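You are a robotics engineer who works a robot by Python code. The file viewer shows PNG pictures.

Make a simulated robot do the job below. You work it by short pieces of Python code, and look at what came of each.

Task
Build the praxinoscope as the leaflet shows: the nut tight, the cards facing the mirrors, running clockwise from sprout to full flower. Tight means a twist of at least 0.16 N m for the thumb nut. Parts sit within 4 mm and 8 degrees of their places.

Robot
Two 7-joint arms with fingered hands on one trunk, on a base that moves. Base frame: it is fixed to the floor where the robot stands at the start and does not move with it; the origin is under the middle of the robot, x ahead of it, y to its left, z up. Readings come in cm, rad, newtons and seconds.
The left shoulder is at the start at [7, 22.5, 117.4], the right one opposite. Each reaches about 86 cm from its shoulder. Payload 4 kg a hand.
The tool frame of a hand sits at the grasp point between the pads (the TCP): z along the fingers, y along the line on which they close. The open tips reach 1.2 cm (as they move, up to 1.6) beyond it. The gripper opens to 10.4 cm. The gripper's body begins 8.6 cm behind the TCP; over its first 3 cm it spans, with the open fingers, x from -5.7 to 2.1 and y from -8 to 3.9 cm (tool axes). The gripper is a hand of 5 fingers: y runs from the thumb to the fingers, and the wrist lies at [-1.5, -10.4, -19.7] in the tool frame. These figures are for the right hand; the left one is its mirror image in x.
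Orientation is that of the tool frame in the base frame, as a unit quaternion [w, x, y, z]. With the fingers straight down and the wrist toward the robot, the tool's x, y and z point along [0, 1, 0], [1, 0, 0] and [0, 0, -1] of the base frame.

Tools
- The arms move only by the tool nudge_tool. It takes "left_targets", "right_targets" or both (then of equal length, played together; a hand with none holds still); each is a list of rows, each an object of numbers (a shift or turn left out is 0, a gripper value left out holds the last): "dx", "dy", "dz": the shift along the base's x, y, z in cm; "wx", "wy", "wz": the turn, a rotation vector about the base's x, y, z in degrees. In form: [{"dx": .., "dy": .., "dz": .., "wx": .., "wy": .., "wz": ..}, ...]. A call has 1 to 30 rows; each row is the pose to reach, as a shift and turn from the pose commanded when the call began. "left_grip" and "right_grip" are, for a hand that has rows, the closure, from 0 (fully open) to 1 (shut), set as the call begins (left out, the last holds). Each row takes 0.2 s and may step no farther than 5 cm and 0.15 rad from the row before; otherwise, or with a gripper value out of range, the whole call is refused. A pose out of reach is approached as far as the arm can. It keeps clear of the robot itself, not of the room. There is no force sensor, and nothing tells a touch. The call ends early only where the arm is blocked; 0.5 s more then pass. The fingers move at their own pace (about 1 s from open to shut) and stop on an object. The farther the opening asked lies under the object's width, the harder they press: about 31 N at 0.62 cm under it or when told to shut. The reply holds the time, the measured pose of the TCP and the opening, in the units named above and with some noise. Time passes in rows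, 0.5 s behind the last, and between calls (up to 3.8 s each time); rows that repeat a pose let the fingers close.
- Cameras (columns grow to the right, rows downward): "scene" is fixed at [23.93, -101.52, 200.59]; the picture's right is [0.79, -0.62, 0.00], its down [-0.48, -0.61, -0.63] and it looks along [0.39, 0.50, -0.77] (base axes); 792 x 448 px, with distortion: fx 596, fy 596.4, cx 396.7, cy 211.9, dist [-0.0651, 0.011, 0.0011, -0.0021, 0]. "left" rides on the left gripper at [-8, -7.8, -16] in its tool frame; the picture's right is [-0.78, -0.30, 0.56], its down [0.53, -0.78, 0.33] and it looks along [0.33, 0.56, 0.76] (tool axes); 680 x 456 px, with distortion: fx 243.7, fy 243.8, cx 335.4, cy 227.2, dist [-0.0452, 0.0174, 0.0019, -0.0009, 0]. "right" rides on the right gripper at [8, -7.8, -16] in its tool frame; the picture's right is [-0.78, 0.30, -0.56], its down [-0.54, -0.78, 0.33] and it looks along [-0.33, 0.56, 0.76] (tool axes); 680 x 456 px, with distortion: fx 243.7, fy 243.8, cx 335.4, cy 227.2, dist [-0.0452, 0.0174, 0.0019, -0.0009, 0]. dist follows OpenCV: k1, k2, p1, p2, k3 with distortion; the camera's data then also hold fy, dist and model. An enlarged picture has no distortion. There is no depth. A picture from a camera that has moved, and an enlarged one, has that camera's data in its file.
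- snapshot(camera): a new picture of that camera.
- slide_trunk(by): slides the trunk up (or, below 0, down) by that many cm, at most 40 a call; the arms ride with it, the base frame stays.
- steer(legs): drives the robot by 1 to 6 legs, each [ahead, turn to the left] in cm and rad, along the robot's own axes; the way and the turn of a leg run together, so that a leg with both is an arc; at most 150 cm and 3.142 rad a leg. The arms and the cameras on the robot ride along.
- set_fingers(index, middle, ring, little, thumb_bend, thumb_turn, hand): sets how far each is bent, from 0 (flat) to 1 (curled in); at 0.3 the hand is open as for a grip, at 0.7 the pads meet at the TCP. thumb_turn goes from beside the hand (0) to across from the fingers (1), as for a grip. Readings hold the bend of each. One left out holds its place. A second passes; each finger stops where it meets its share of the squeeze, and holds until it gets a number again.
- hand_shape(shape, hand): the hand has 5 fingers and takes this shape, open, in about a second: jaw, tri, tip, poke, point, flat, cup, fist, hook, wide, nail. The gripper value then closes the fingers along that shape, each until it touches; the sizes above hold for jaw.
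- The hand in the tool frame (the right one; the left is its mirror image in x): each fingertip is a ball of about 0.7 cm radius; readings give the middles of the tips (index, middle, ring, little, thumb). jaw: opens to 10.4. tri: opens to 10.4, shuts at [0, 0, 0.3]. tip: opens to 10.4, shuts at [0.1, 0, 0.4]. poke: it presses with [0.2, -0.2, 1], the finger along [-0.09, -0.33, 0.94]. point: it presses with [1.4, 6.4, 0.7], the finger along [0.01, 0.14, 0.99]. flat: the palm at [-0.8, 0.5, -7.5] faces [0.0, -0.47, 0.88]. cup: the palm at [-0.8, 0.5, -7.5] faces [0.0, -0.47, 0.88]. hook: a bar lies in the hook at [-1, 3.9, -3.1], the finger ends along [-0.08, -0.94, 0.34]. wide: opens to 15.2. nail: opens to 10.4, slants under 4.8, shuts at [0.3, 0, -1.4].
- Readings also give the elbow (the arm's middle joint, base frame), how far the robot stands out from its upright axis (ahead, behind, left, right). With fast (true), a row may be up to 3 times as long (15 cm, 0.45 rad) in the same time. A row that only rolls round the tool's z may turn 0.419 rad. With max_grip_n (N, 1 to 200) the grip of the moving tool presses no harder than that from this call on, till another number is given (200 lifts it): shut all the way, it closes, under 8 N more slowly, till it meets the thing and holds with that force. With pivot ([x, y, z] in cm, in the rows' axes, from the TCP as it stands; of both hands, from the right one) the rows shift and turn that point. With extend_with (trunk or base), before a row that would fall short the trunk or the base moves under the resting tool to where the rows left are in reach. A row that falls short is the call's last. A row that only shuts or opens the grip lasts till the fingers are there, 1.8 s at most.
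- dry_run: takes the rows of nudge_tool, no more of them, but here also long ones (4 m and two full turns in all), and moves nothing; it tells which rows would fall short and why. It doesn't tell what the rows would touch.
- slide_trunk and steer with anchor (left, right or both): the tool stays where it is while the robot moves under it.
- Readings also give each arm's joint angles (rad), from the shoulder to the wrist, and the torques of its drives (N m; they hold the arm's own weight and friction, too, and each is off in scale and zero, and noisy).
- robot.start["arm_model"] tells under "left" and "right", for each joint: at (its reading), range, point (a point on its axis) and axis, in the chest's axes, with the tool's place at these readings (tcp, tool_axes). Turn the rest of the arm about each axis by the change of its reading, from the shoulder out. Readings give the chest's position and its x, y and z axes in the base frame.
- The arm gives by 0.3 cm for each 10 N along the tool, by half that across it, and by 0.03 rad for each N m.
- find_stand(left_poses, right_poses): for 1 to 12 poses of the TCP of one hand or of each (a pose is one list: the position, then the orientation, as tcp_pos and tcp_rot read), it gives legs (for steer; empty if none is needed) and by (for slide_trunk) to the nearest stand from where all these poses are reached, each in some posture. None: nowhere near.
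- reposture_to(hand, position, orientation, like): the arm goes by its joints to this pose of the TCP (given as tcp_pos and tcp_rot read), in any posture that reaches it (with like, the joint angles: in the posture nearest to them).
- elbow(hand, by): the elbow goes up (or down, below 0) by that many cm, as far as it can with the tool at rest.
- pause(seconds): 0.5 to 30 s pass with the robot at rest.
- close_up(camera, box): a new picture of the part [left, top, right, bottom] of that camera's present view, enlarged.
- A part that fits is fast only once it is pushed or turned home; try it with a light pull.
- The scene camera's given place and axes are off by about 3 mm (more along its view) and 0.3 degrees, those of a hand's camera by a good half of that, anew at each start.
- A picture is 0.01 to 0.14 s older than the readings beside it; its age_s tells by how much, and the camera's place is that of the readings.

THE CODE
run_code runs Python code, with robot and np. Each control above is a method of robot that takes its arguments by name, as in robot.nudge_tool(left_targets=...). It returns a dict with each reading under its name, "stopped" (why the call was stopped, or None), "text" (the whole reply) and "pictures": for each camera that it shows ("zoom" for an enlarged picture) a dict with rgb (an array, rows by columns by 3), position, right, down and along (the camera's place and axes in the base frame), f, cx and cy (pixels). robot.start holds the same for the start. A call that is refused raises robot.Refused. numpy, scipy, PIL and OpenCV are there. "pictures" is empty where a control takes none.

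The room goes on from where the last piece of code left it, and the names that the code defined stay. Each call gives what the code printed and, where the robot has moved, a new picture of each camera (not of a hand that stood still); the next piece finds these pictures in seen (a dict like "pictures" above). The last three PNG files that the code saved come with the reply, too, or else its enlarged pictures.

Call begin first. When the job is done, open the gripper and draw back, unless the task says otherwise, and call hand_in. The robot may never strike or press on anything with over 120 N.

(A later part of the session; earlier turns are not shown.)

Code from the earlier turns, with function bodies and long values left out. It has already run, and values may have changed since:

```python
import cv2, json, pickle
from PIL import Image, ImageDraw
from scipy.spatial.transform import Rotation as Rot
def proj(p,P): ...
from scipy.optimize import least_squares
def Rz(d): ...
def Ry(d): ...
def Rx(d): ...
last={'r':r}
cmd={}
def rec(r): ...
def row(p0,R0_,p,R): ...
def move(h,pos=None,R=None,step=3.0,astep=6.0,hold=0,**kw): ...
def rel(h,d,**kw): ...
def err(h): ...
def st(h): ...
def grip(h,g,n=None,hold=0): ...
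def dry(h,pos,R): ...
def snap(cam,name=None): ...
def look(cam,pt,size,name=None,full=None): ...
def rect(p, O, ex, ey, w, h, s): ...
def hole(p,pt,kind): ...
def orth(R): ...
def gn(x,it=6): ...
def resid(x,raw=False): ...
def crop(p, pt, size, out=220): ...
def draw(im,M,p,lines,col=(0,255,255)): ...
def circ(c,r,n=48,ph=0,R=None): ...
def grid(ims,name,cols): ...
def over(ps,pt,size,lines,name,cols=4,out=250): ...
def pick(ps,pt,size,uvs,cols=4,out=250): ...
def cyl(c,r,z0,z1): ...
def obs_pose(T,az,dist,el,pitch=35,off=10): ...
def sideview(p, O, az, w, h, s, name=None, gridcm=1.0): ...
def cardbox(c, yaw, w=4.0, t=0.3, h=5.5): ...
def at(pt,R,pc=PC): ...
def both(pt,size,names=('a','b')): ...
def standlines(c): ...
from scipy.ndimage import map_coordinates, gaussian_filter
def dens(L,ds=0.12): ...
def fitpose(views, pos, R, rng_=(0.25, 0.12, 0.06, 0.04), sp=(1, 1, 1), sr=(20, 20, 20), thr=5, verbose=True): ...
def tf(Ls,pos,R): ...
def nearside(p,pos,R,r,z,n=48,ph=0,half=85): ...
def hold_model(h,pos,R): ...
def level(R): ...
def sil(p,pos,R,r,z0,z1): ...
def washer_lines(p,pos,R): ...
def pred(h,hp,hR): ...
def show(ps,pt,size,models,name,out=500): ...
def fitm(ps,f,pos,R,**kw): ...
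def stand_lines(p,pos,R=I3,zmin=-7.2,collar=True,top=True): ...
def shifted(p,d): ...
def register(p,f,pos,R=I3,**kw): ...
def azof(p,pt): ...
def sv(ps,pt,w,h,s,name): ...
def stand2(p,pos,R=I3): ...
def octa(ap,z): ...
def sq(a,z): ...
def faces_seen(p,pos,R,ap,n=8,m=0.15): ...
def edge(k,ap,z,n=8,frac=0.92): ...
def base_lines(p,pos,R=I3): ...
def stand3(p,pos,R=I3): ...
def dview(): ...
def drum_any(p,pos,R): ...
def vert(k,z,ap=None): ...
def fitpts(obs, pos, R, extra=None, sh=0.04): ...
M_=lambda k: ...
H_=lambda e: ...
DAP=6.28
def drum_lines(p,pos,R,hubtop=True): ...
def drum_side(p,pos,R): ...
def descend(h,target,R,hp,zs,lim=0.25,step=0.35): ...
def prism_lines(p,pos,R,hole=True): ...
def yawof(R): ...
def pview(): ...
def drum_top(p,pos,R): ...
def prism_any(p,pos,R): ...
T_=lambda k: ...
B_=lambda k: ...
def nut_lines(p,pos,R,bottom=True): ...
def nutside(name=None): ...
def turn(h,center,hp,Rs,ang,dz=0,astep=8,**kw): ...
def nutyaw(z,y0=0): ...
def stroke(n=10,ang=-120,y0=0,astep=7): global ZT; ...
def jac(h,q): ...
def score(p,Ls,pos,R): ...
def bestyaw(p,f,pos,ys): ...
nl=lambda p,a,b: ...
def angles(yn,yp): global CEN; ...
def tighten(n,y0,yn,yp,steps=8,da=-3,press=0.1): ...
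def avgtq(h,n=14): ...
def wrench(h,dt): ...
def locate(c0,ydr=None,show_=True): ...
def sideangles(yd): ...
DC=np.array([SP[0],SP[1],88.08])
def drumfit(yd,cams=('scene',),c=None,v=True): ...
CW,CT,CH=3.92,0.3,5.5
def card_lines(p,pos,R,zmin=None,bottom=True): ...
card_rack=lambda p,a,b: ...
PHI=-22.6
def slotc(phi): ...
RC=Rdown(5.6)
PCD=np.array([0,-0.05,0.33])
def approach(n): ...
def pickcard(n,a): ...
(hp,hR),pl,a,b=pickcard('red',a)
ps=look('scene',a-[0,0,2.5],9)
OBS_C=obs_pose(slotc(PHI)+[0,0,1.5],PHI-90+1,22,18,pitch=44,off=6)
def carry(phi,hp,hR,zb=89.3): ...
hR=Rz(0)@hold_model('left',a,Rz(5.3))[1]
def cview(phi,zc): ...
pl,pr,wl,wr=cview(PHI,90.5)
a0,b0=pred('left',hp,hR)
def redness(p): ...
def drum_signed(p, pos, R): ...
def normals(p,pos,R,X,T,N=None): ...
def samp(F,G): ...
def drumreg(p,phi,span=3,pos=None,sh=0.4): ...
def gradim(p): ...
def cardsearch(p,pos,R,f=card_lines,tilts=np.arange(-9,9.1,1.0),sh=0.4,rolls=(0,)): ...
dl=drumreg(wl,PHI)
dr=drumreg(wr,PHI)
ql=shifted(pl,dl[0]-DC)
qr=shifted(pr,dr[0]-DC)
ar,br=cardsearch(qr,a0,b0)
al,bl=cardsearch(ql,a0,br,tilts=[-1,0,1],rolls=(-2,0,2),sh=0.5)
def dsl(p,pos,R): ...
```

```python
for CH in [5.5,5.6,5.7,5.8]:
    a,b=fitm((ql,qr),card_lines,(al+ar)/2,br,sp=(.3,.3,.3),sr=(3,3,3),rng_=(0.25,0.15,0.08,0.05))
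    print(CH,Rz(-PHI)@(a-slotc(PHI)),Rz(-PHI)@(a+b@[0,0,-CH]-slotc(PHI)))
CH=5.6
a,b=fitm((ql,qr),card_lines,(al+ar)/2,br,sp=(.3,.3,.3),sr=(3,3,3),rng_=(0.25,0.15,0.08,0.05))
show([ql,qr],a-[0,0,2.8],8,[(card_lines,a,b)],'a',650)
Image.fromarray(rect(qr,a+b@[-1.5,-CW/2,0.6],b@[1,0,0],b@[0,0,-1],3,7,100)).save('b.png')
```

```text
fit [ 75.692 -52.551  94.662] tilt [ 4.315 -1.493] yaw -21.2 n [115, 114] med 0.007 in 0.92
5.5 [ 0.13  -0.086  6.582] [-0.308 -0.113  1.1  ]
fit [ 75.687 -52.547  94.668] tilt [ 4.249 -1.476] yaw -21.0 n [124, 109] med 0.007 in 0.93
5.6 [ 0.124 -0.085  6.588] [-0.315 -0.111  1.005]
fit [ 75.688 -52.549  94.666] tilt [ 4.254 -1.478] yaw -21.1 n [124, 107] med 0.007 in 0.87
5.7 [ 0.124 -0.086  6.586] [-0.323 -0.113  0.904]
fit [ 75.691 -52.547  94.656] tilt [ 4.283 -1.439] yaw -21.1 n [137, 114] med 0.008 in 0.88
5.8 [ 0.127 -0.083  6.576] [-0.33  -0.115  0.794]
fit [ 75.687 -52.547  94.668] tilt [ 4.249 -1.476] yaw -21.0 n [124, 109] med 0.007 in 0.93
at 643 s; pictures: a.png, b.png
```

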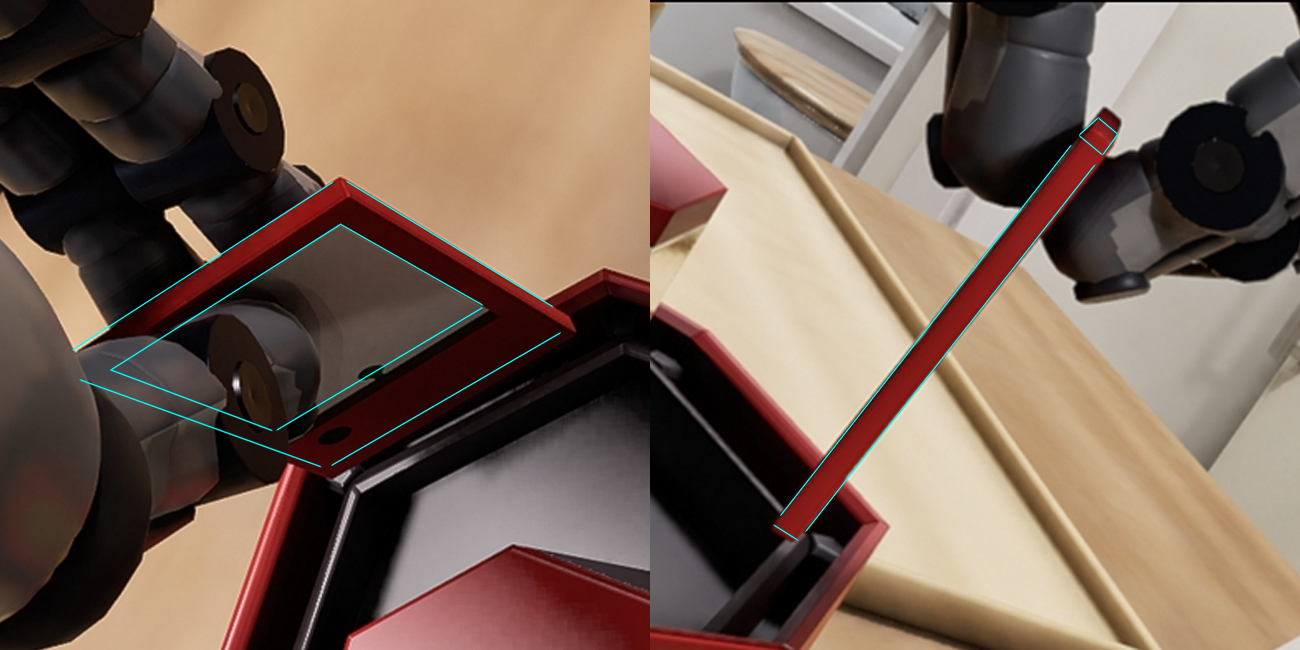

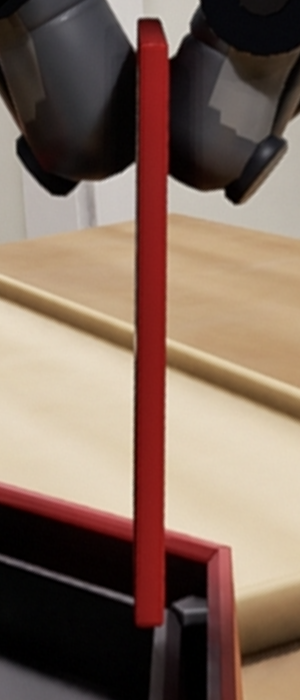

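```python
CH=5.8
def cmeasure(phi,hp,hR,tilts=np.arange(-9,9.1,1.0),name='a'):
    a0,b0=pred('left',hp,hR); pl,pr,wl,wr=cview(phi,(a0[2]-2.9+87.5)/2+0.8)
    dl=drumreg(wl,phi,2); dr=drumreg(wr,phi,2); ph=(yawof(dl[1])+yawof(dr[1]))/2
    ql=shifted(pl,dl[0]-DC); qr=shifted(pr,dr[0]-DC)
    ar,br=cardsearch(qr,a0,b0,tilts=tilts); al,bl=cardsearch(ql,ar,br,tilts=[-1,0,1],rolls=(-2,0,2),sh=0.5)
    a,b=fitm((ql,qr),card_lines,(al+ar)/2,bl,sp=(.3,.3,.3),sr=(3,3,3),rng_=(0.2,0.12,0.08,0.05))
    foot=Rz(-ph)@(a+b@[0,0,-CH]-slotc(ph)); tl=np.degrees((Rz(-ph)@b[:,2])[:2])
    print('FOOT radial %.2f tangential %.2f height %.2f'%tuple(foot),'tilt',np.round(tl,1),'yaw %.1f'%(yawof(b)-ph),'phi %.1f'%ph)
    if name:
        e=Rz(ph)@[1,0,0]; t=Rz(ph)@[0,1,0]; O=slotc(ph)-t*CW/2
        s=rect(qr,O-2.5*e+[0,0,7.5],e,[0,0,-1],5,9.3,60).copy()
        for dx in (-0.2,0.2): cv2.line(s,(int(150+dx*60),470),(int(150+dx*60),557),(0,255,255),1)
        ims=[draw(*crop(p,slotc(ph)+[0,0,2.5],9.5,558),p,tf(card_lines(p,a,b),a,b)+tf(dsl(p,DC,d[1]),DC,d[1])) for p,d in [(ql,dl),(qr,dr)]]
        Image.fromarray(np.hstack(ims+[s[:558]])).save(name+'.png')
    return a,b,ph,foot,tl
def aim(ph,a,b,zb,dr=0.0):
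    hp,hR=hold_model('left',a,b); R=Rz(ph)@hR.T; s=slotc(ph)+dr*Rz(ph)@[1,0,0]
    move('left',at([s[0],s[1],zb+CH],R,hp),R,step=0.4,astep=1.5,hold=1); return hp,hR,R
a,b=fitm((ql,qr),card_lines,a+[0,0,0.1],b,sp=(.3,.3,.3),sr=(3,3,3),rng_=(0.15,0.08,0.05))
hp,hR,R=aim(PHI,a,b,88.5)
a,b,PHI,foot,tl=cmeasure(PHI,hp,hR,np.arange(-4,4.1,1))
```

```text
fit [ 75.687 -52.538  94.648] tilt [ 4.913 -1.441] yaw -20.2 n [155, 109] med 0.006 in 0.91
drum left yaw -21.2 d [ 0.027 -0.057 -0.111] tilt [0.1 0.1] score 0.119 n 114
drum right yaw -21.8 d [-0.143  0.027  0.064] tilt [ 0.1 -0. ] score 0.129 n 117
card right tilt 0.0 shift [-0.08 -0.28] score 42.8
card left tilt 0 shift [ 0.14 -0.1 ] score 34.6
fit [ 75.417 -52.42   94.46 ] tilt [-0.021 -0.129] yaw -22.1 n [147, 113] med 0.006 in 0.95
FOOT radial -0.18 tangential -0.17 height 0.58 tilt [ 0.  -0.1] yaw -0.6 phi -21.5
at 644 s; pictures: scene, left, a.png
```

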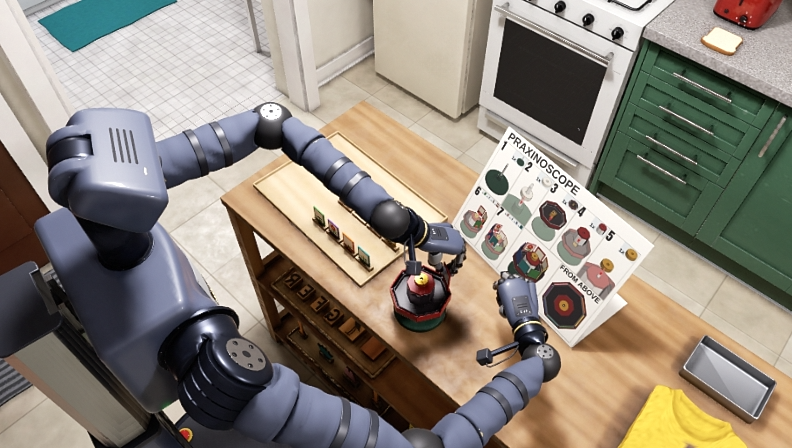

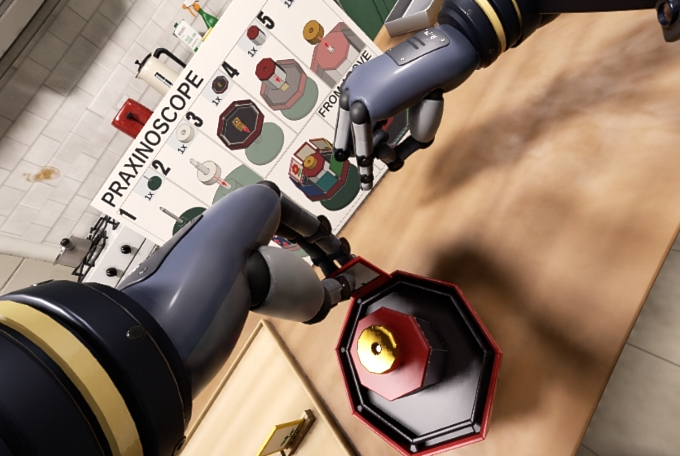

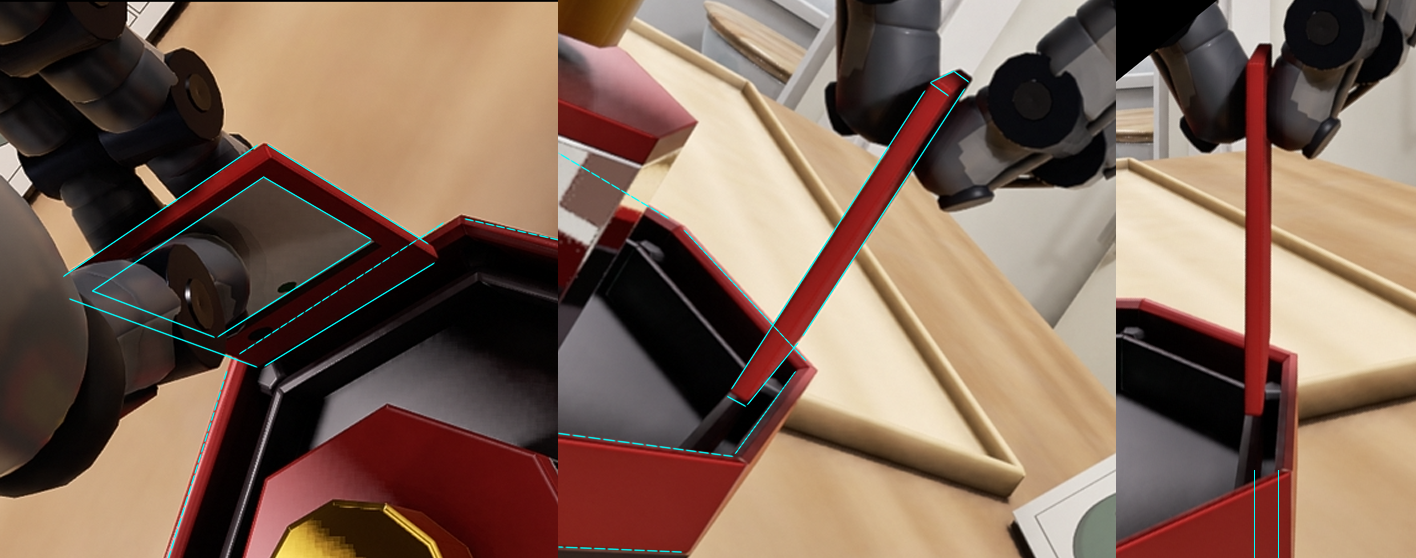

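```python
import inspect
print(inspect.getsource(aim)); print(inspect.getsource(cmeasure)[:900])
hp,hR,R=aim(PHI,a,b,88.3)
a,b,PHI,foot,tl=cmeasure(PHI,hp,hR,np.arange(-3,3.1,1),'m')
```

```text
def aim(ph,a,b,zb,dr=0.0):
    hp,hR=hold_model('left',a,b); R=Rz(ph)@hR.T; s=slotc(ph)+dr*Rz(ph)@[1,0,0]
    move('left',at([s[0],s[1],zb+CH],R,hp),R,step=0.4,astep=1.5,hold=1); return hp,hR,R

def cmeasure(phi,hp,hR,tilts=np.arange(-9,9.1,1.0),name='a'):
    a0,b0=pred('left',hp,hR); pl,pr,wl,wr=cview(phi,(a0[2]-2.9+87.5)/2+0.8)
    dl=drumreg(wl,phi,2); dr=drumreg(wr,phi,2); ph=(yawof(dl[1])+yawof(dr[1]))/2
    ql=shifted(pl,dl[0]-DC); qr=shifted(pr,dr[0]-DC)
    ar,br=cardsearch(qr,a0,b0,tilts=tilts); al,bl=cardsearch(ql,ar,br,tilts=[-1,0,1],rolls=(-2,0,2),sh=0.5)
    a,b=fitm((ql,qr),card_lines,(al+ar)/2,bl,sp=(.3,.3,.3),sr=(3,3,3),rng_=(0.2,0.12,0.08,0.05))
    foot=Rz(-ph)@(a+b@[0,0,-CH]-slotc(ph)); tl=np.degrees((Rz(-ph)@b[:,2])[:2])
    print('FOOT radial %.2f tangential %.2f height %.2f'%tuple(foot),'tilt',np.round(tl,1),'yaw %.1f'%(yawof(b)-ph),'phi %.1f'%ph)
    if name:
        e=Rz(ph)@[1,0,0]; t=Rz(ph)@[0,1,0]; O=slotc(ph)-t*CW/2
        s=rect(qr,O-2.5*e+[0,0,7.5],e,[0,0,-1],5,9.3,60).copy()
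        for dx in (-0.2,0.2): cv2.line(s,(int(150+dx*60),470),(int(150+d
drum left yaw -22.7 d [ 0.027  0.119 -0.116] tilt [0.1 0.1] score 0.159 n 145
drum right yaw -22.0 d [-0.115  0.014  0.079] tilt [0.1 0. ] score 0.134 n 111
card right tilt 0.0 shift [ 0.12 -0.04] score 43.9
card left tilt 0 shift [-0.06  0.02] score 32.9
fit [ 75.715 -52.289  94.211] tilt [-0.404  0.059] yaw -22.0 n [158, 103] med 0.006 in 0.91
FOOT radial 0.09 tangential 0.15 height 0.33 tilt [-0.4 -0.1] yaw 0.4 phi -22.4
at 645 s; pictures: scene, left, m.png
```

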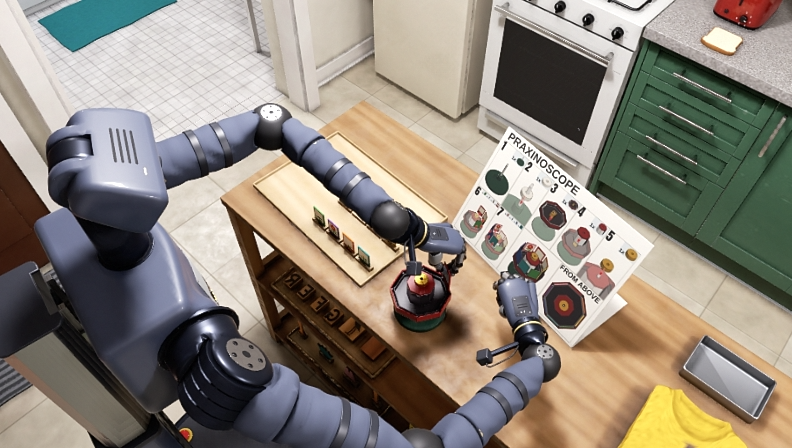

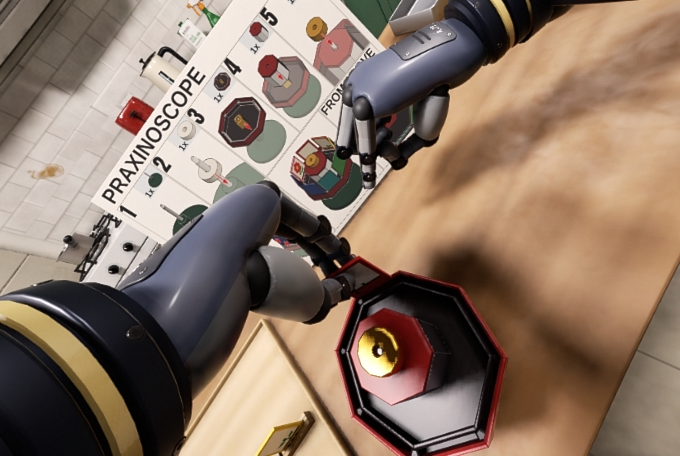

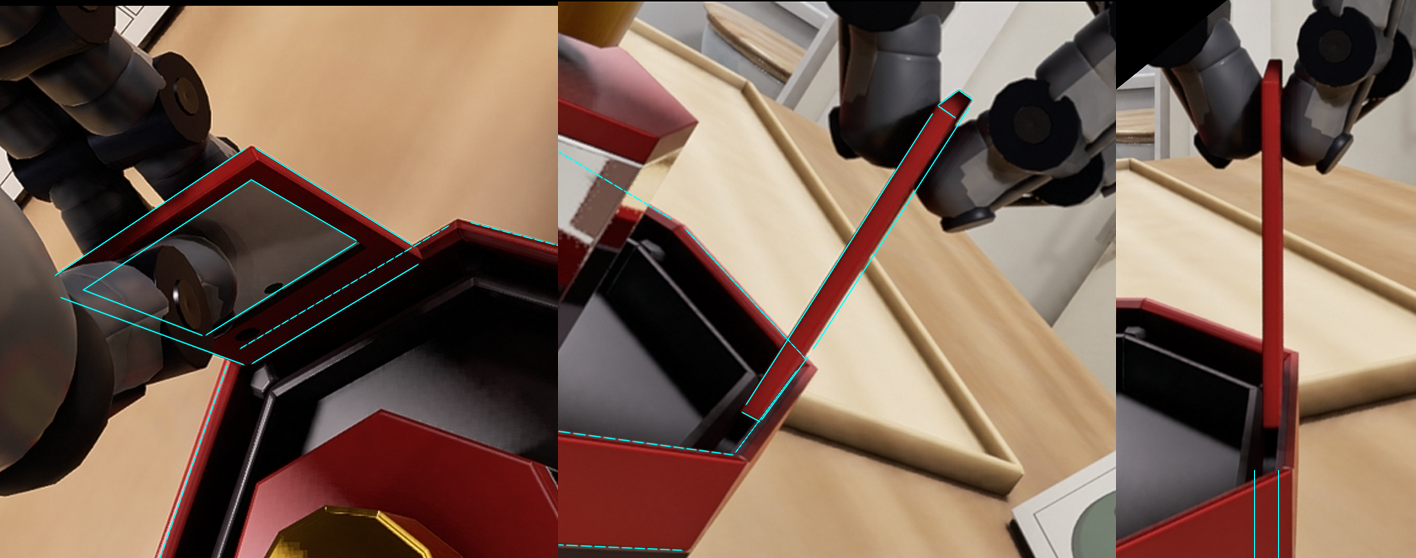

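```python
hp,hR,R=aim(-22.1,a,b,87.75,dr=0.0)
a,b,PHI,foot,tl=cmeasure(-22,hp,hR,np.arange(-3,3.1,1),'m'); print(err('left'))
```

```text
drum left yaw -22.8 d [0.022 0.097 0.001] tilt [0.1 0. ] score 0.147 n 122
drum right yaw -22.7 d [-0.183 -0.01   0.075] tilt [-0.1 -0.1] score 0.130 n 121
card right tilt 0.0 shift [-0.    0.04] score 42.6
card left tilt -1 shift [0.14 0.02] score 34.1
fit [ 75.607 -52.421  93.369] tilt [-0.746 -0.414] yaw -21.7 n [145, 104] med 0.007 in 0.86
FOOT radial 0.05 tangential 0.09 height -0.51 tilt [-0.5 -0.7] yaw 1.1 phi -22.8
(array([-0.061,  0.024,  0.176]), array([-0.128,  0.271, -0.052]))
at 645 s; pictures: scene, left, m.png
```

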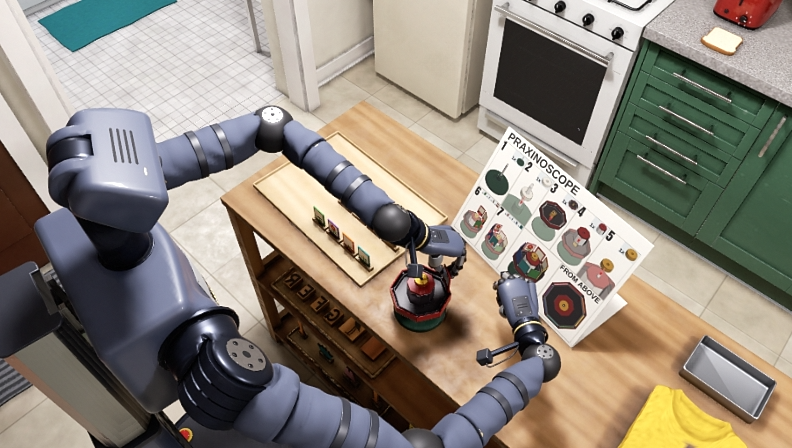

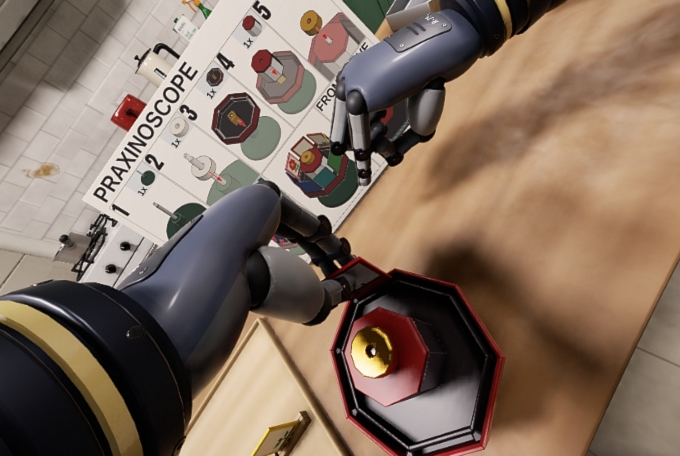

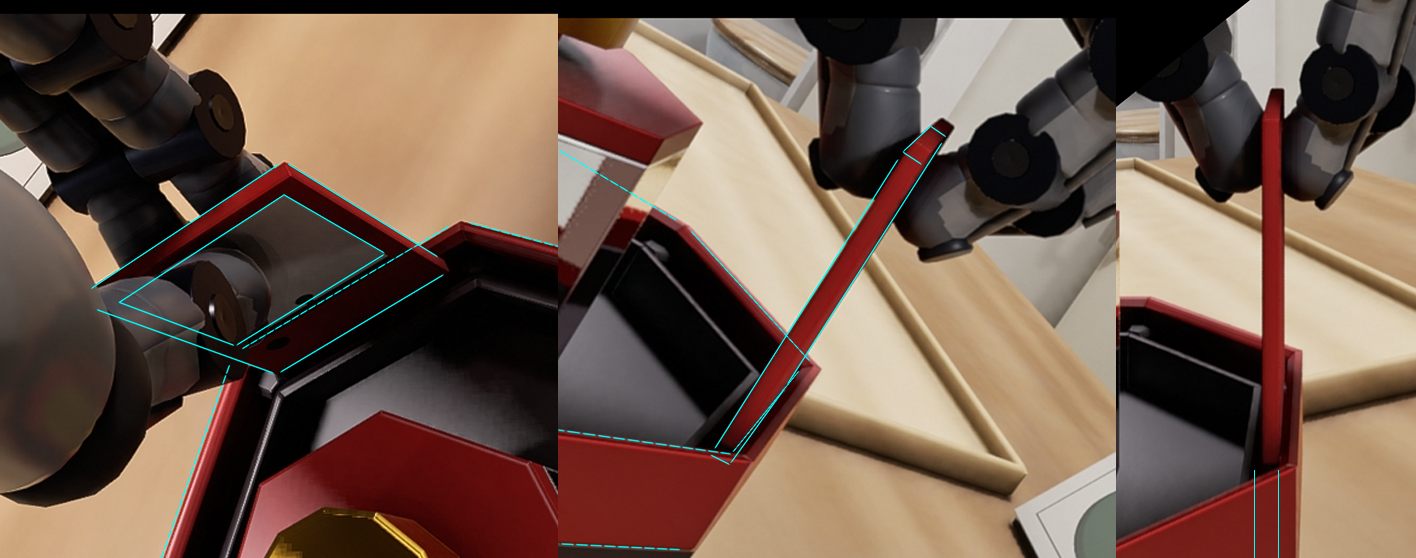

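```python
hp,hR,R=aim(-22.5,a,b,87.5)
descend('left',slotc(-22.5),R,hp,[93.0,92.7,92.4,92.15],lim=0.15)
a,b,PHI,foot,tl=cmeasure(-22.5,hp,hR,np.arange(-3,3.1,1),'m'); print(err('left'))
```

```text
z 93.00 err [-0.096 -0.135  0.201] [-0.4  0.4 -0.3] tq [17.3 -1.1  7.2 -0.2 -0.8  0.3 -0.1] w 0.11
z 92.70 err [-0.056  0.025  0.151] [-0.3  0.5 -0.3] tq [17.  -1.4  7.3  0.3 -0.7  0.4 -0.1] w 0.0
z 92.40 err [-0.096 -0.025  0.261] [-0.3  0.5 -0.3] tq [17.2 -1.8  7.6  0.2 -0.7  0.4 -0.1] w 0.0
z 92.15 err [-0.126 -0.085  0.201] [-0.3  0.5 -0.3] tq [17.  -1.1  7.4  0.1 -0.8  0.3 -0.2] w 0.0
drum left yaw -22.4 d [ 0.079 -0.008 -0.126] tilt [0.1 0.1] score 0.129 n 136
drum right yaw -22.2 d [-0.186 -0.001  0.063] tilt [-0.1 -0.1] score 0.125 n 120
card right tilt 0.0 shift [ 0.12 -0.2 ] score 32.8
card left tilt -1 shift [0.06 0.06] score 29.6
fit [ 75.597 -52.355  92.23 ] tilt [-0.206  0.655] yaw -22.2 n [116, 84] med 0.006 in 0.92
FOOT radial 0.01 tangential -0.03 height -1.65 tilt [-0.4  0.5] yaw 0.1 phi -22.3
(array([-0.126, -0.085,  0.201]), array([-0.301,  0.472, -0.253]))
at 648 s; pictures: scene, left, m.png
```

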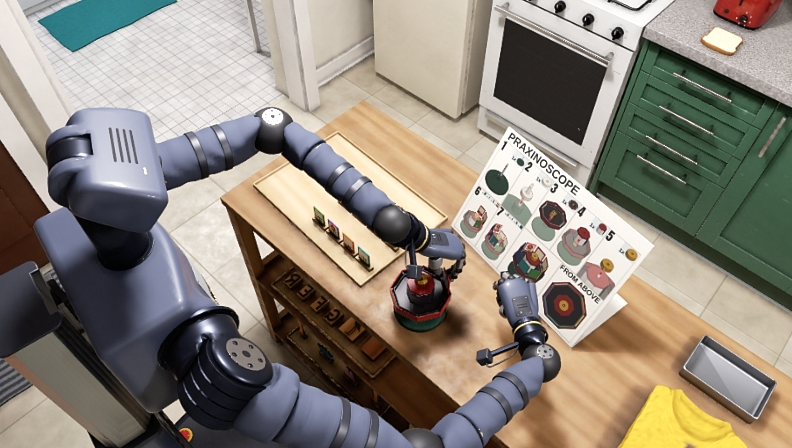

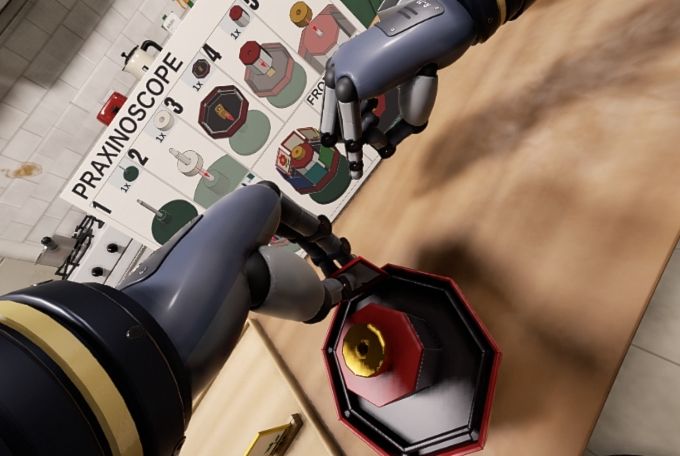

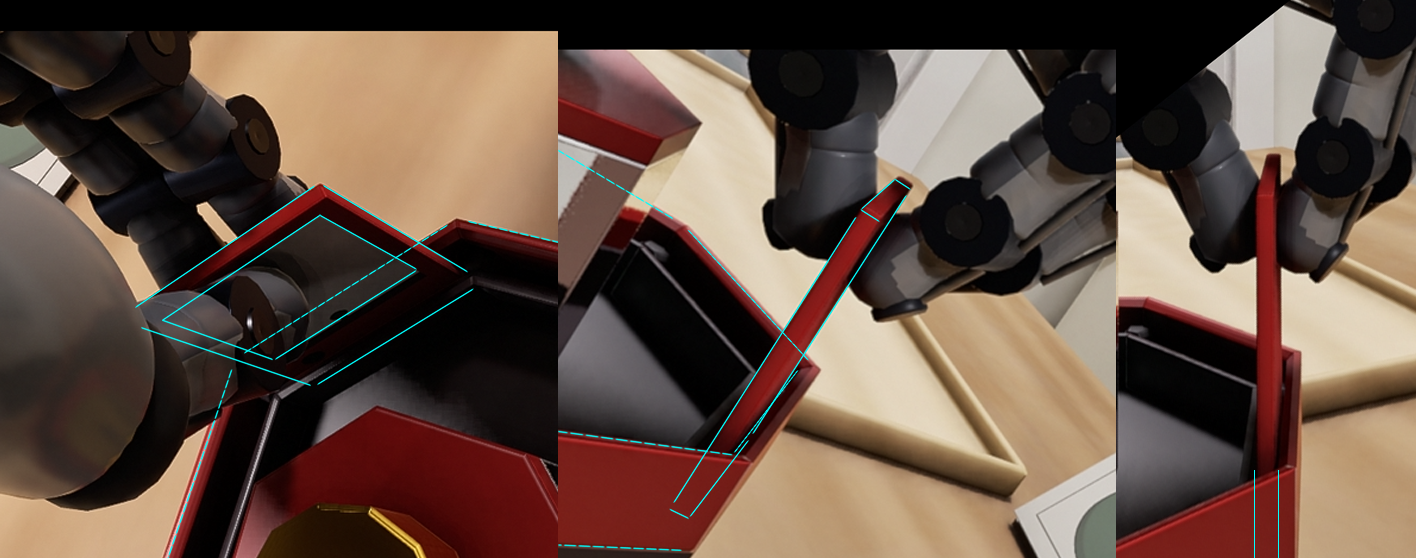

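```python
descend('left',slotc(-22.5),R,hp,[92.0,91.85,91.7],lim=0.25)
a,b,PHI,foot,tl=cmeasure(-22.5,hp,hR,np.arange(-3,3.1,1),'m'); print(err('left'), last['r']['left_fingertips'])
```

```text
z 92.00 err [-0.166 -0.155  0.121] [-0.3  0.5 -0.3] tq [16.8 -0.5  7.5  0.2 -0.7  0.4 -0. ] w 0.0
z 91.85 err [-0.196 -0.095  0.241] [-0.3  0.5 -0.3] tq [16.7 -1.2  7.3 -0.3 -0.7  0.4 -0.1] w 0.0
z 91.70 err [-0.076 -0.065  0.421] [-0.2  0.4 -0.2] tq [16.1 -1.7  6.1  0.3 -0.6  0.3 -0.2] w 0.0
drum left yaw -20.2 d [ 0.085  0.035 -0.065] tilt [0.1 0.1] score 0.097 n 79
drum right yaw -23.3 d [-0.084  0.136 -0.046] tilt [ 0.1 -0.1] score 0.129 n 132
card right tilt 0.0 shift [ 0.2  -0.36] score 32.6
card left tilt -1 shift [0.22 0.02] score 29.0
fit [ 75.538 -52.416  91.894] tilt [-0.605  0.228] yaw -22.0 n [128, 81] med 0.007 in 0.89
FOOT radial 0.00 tangential -0.11 height -1.99 tilt [-0.6 -0. ] yaw -0.3 phi -21.7
(array([-0.076, -0.065,  0.421]), array([-0.239,  0.375, -0.249])) [[-0.88, 0.48, 0.39], [0.79, 0.37, 0.38], [2.5, -0.41, -6.5], [3.69, -0.57, -7.03], [-0.15, -0.89, 0.33]]
at 650 s; pictures: scene, left, m.png
```

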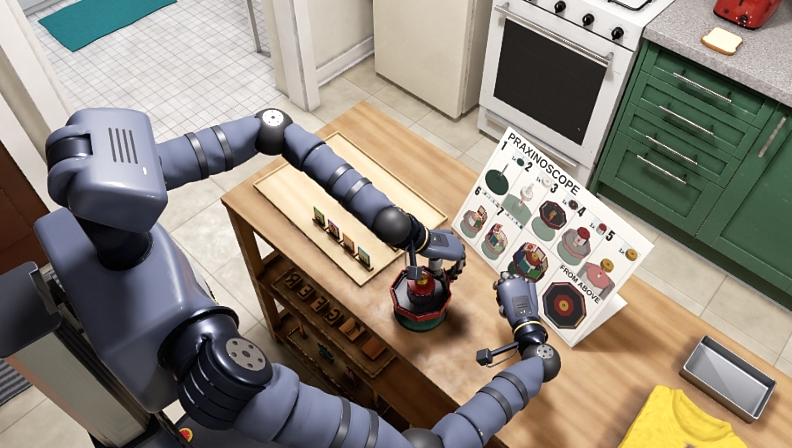

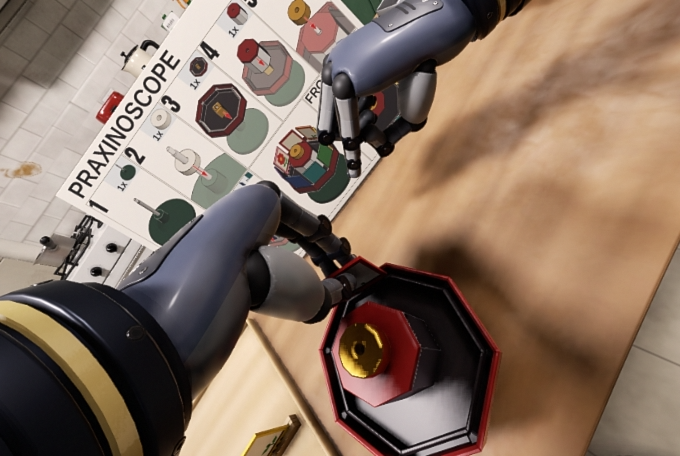

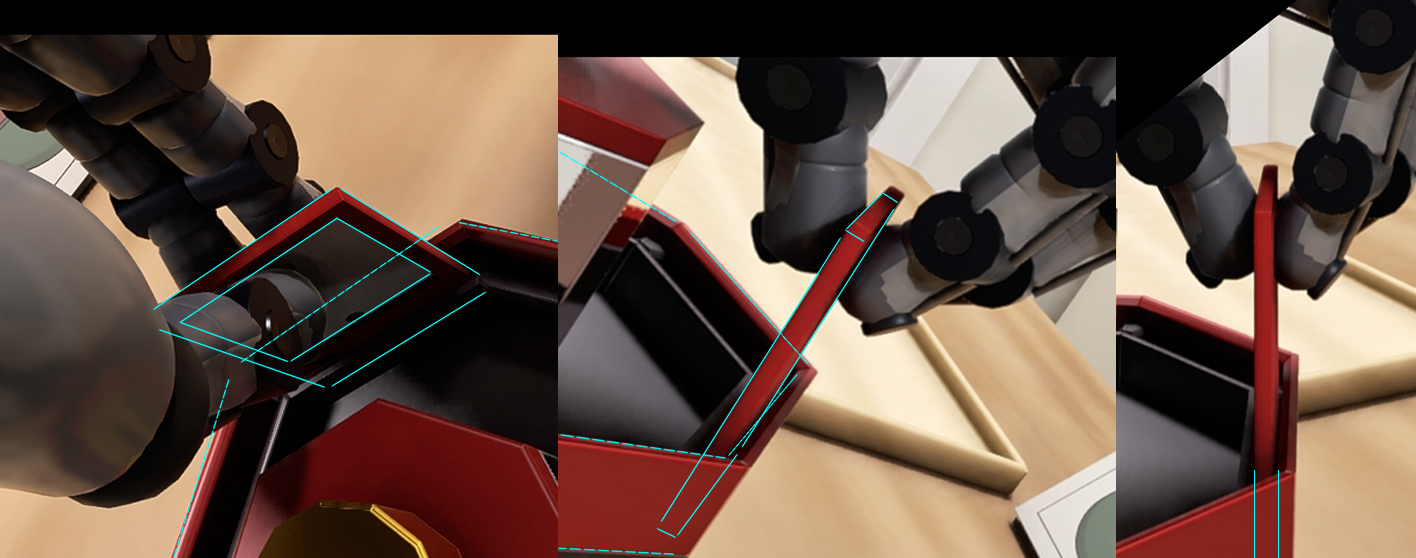

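```python
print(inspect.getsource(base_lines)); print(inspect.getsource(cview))
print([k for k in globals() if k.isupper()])
p=look('right',slotc(-22.5)+[0,0,1],14,'r'); p=look('scene',DC-[0,0,2],24,'s')
```

```text
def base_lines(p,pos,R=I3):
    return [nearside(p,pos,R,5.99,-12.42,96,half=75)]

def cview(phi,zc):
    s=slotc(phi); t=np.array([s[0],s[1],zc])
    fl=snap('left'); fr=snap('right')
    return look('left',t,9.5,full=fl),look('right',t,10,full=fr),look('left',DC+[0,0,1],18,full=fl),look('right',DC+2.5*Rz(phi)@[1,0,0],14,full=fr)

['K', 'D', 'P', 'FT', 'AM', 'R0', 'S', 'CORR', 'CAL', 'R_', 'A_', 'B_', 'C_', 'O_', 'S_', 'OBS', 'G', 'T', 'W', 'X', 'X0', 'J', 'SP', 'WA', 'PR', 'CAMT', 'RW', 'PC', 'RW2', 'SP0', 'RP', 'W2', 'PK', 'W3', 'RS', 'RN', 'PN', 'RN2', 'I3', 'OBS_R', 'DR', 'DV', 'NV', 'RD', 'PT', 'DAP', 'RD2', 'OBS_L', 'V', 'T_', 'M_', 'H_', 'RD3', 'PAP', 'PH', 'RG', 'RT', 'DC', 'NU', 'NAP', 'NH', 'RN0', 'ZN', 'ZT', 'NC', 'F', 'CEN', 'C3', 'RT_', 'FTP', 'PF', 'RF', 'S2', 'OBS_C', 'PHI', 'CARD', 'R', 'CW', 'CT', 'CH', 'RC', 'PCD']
at 650 s; pictures: r.png, s.png
```

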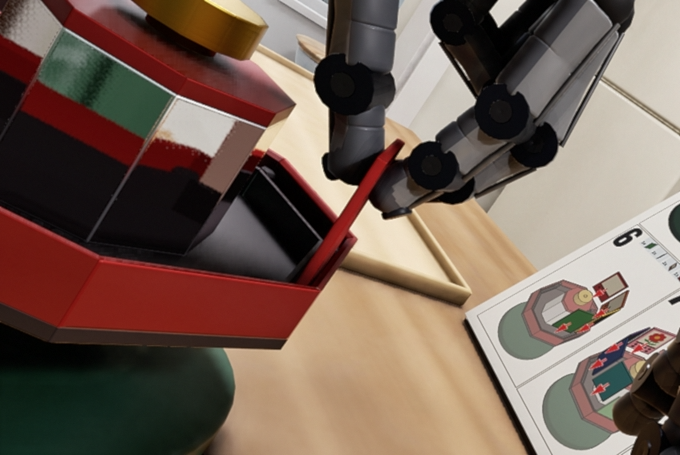

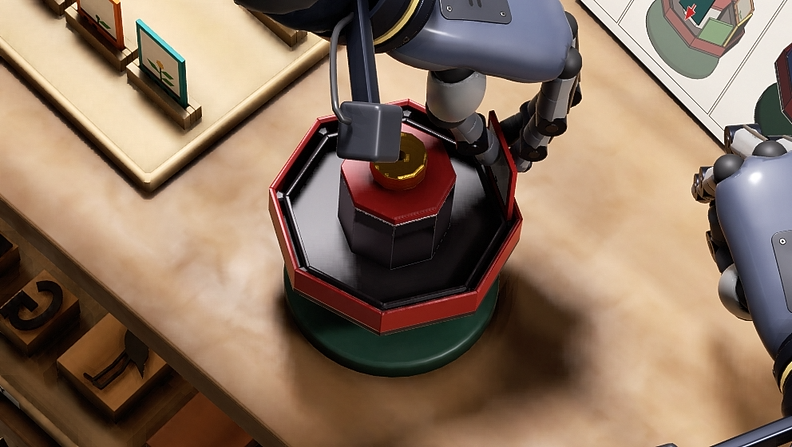

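```python
def cardtop(phi,a0,b0,name=None):
    fr=snap('right'); pr=look('right',slotc(phi)+[0,0,2.5],10,full=fr); wr=look('right',DC+2.5*Rz(phi)@[1,0,0],14,full=fr)
    dr=drumreg(wr,phi,2); qr=shifted(pr,dr[0]-DC)
    e=Rz(phi)@[1,0,0]; t=Rz(phi)@[0,1,0]; O=slotc(phi)-t*CW/2
    s=rect(qr,O-2.0*e+[0,0,5.5],e,[0,0,-1],4,7,100).copy()
    for z in (92.0,92.2,92.4): cv2.line(s,(120,int((93.58-z)*100)),(170,int((93.58-z)*100)),(0,255,255),1)
    return s
s0=cardtop(-22.5,a,b)
descend('left',slotc(-22.5),R,hp,[91.55,91.4],lim=0.5)
s1=cardtop(-22.5,a,b)
descend('left',slotc(-22.5),R,hp,[91.95],lim=0.5)
s2=cardtop(-22.5,a,b)
Image.fromarray(np.hstack([s0,s1,s2])).save('m.png')
```

```text
drum right yaw -23.3 d [-0.08   0.146 -0.05 ] tilt [ 0.1 -0.2] score 0.129 n 134
z 91.55 err [-0.126 -0.165  0.361] [-0.2  0.4 -0.2] tq [15.5 -0.7  5.4  0.7 -0.3  0.1 -0.1] w 0.0
z 91.40 err [-0.076 -0.145  0.481] [-0.3  0.3 -0.3] tq [14.5 -0.9  5.  -0.2 -0.3  0.  -0.2] w 0.0
drum right yaw -23.7 d [ 0.038  0.033 -0.082] tilt [ 0.3 -0.1] score 0.125 n 137
z 91.95 err [-0.056  0.035  0.331] [-0.3  0.5 -0.3] tq [17.9 -0.4  7.3  0.2 -0.7  0.3 -0.1] w 0.0
drum right yaw -21.9 d [-0.047 -0.035  0.002] tilt [ 0.1 -0.1] score 0.130 n 118
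at 652 s; pictures: scene, m.png
```

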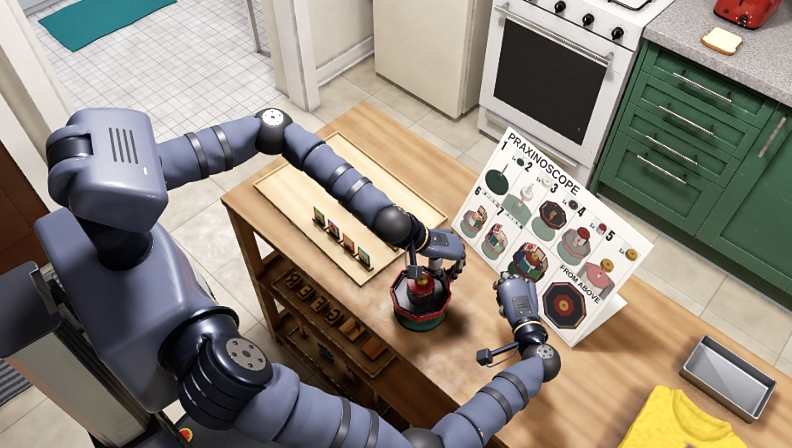

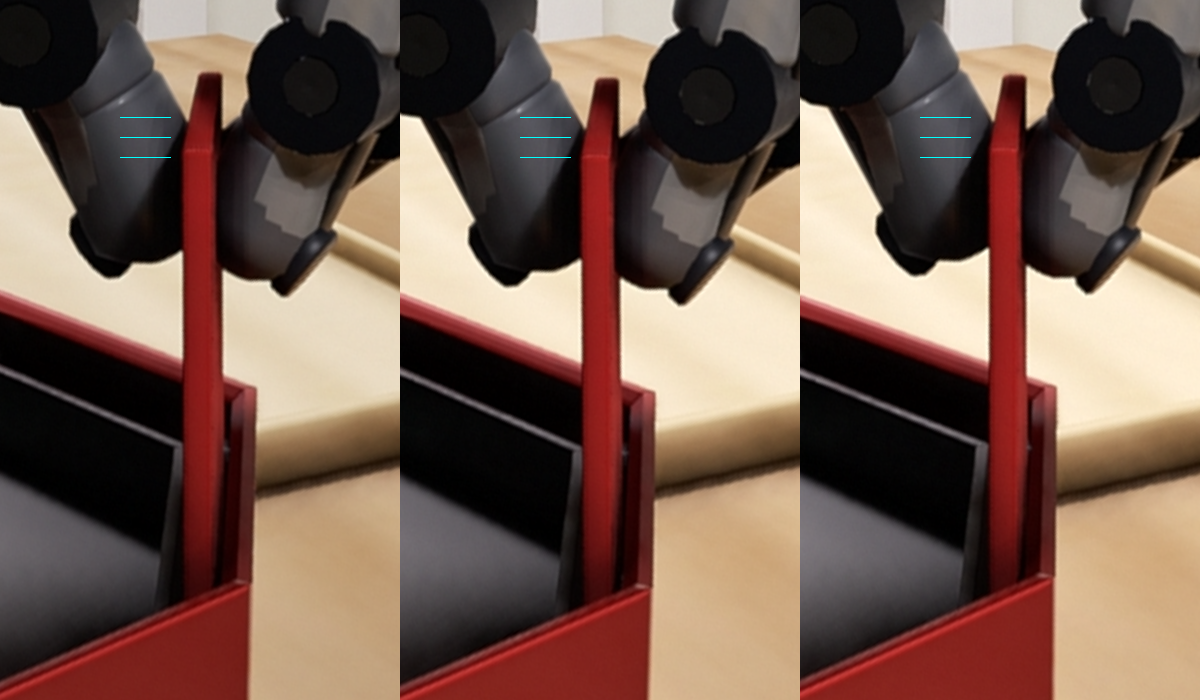

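```python
cen=np.array([DC[0],DC[1],cmd['left'][0][2]]); hc=cmd['left'][1].T@(cen-cmd['left'][0]); Rs=cmd['left'][1]
ps=[(at(cen,Rz(k*7.5)@Rs,hc),Rz(k*7.5)@Rs) for k in range(1,7)]
p0,Ra=cmd['left']
print(robot.dry_run(left_targets=[row(p0,Ra,p,R_) for p,R_ in ps])['text'])
print(last['r']['left_joint angles'] if 'left_joint angles' in last['r'] else [k for k in last['r']])
print([ (j['range']) for j in robot.start['arm_model']['left']['joints']] if 'joints' in robot.start['arm_model']['left'] else robot.start['arm_model']['left'])
```

```text
every row is in reach
left fingertips at the last pose, as now bent (base frame): [[76.5, -48.3, 91.1], [75.8, -46.7, 91.1], [74.0, -45.5, 97.9], [73.5, -44.4, 98.3], [74.9, -48.0, 91.1]]
[1.459, 0.009, -1.778, 1.368, 0.829, -0.97, 1.21]
{'at': [1.22295, 0.23684, -0.72867, 1.72613, 0.58992, -1.98095, 0.82851], 'range': [[-1.15192, 2.96706], [-0.40143, 2.56563], [-2.56563, 2.56563], [0.03491, 2.51327], [-2.86234, 2.86234], [-2.00713, 2.00713], [-3.00197, 3.00197]], 'point': [[6.98, 15.51, 0.01], [6.98, 22.51, 0.01], [16.03, 24.84, -3.27], [37.94, 28.96, -9.63], [42.4, 22.52, -3.22], [47.78, 8.28, 11.36], [51.09, 8.28, 6.97]], 'axis': [[0.0, -1.0, 0.0001], [0.3408, 0.0001, 0.9401], [-0.9139, -0.2347, 0.3313], [-0.0623, -0.7253, -0.6856], [-0.255, 0.6757, -0.6917], [-0.5885, -0.6761, -0.4434], [-0.6019, 0.0002, 0.7986]], 'slides': [False, False, False, False, False, False, False], 'tcp': [58.22, 6.78, -8.37], 'tool_axes': [[0.0, 1.0, -0.0002], [1.0, 0.0, 0.0001], [0.0001, -0.0002, -1.0]]}
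at 652 s; pictures: scene
```

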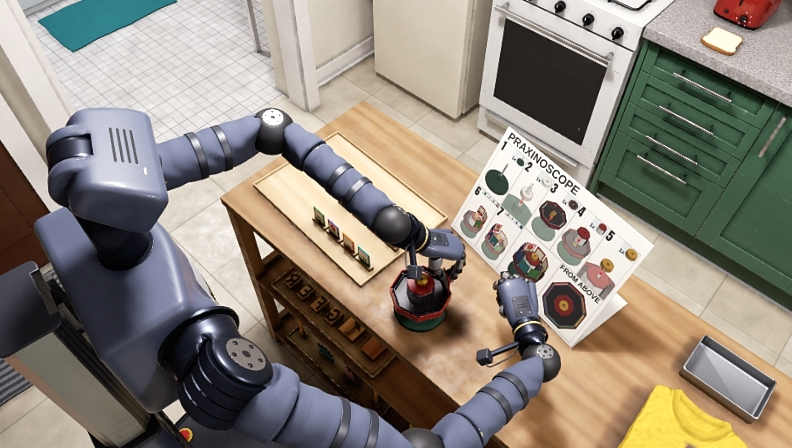

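```python
p_n0=look('scene',[DC[0],DC[1],92.5],9)
turn('left',cen,hc,Rs,15,astep=3); print(err('left'),np.round(last['r']['left_joint torques'],1))
p_n1=look('scene',[DC[0],DC[1],92.5],9)
w=look('right',DC+2.5*Rz(-22)@[1,0,0],14); drumreg(w,-7.5,6)
Image.fromarray(np.hstack([p_n0['rgb'],p_n1['rgb']])).save('m.png')
```

```text
(array([-0.066,  0.021,  0.141]), array([-0.195,  0.146, -0.211])) [17.4 -1.5  7.4 -0.5 -0.7  0.1 -0.2]
drum right yaw -8.3 d [-0.008  0.021  0.058] tilt [ 0.1 -0.1] score 0.135 n 152
at 653 s; pictures: scene, left, m.png
```

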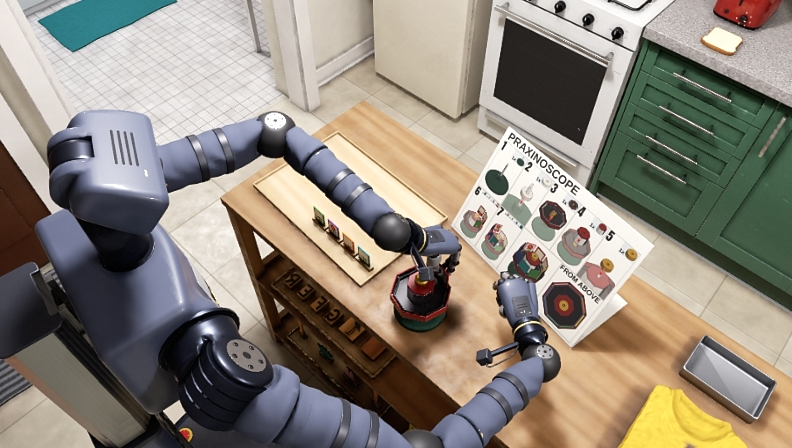

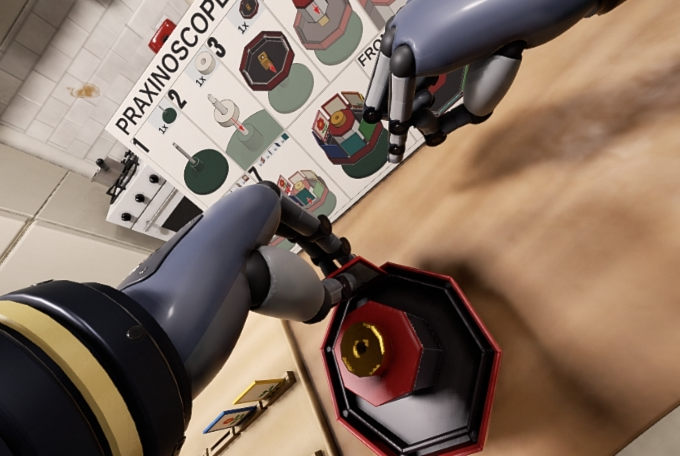

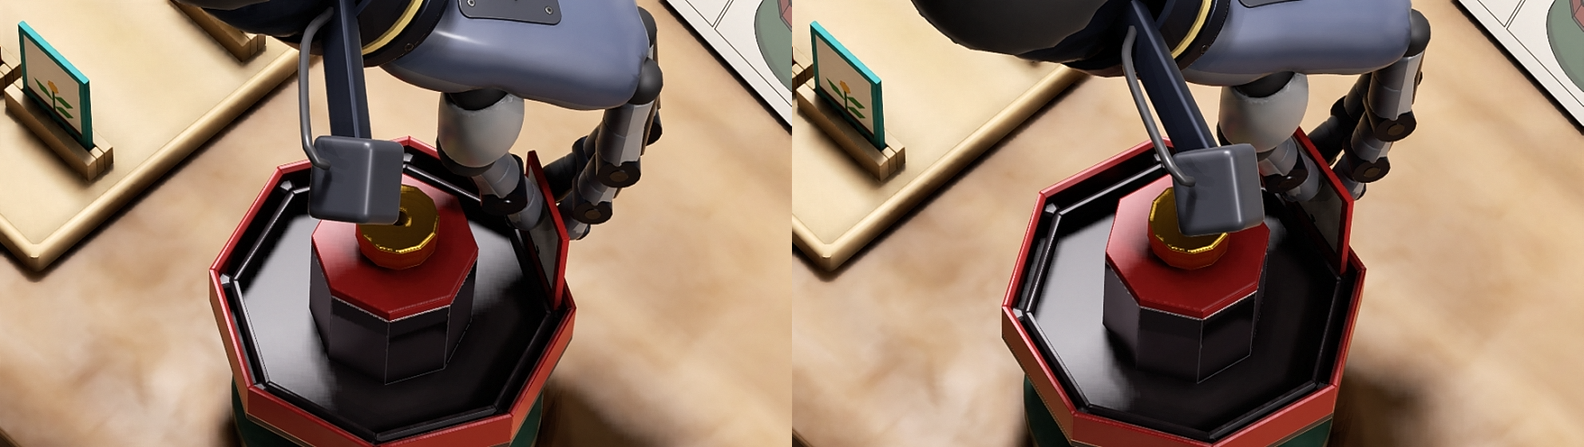

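```python
turn('left',cen,hc,cmd['left'][1],30.5,astep=3.5); move('left',hold=1); print(err('left'),np.round(last['r']['left_joint torques'],1))
w=look('right',DC+2.5*Rz(-22)@[1,0,0],14); drumreg(w,-22,6)
grip('left',0.88,8,hold=2); print(last['r']['left_grip_width'],last['r']['left_fingertips'])
w=look('right',DC+2.5*Rz(-22)@[1,0,0]+[0,0,2],16,'r'); drumreg(w,-22,6)
p=look('scene',[DC[0],DC[1],91],20,'s')
```

```text
(array([-0.134, -0.043,  0.291]), array([-0.415, -0.136, -0.447])) [17.5 -2.8  6.6  1.4 -0.8 -0.1 -0.2]
drum right yaw -21.9 d [-0.001  0.136 -0.052] tilt [ 0.2 -0.2] score 0.112 n 143
1.34 [[-0.91, 1.33, 0.37], [0.75, 1.33, 0.44], [2.45, -0.74, -5.59], [3.63, -0.88, -6.33], [-0.11, -1.39, 0.37]]
drum right yaw -22.2 d [-0.01   0.121 -0.03 ] tilt [ 0.1 -0.2] score 0.113 n 131
at 657 s; pictures: scene, left, r.png, s.png
```

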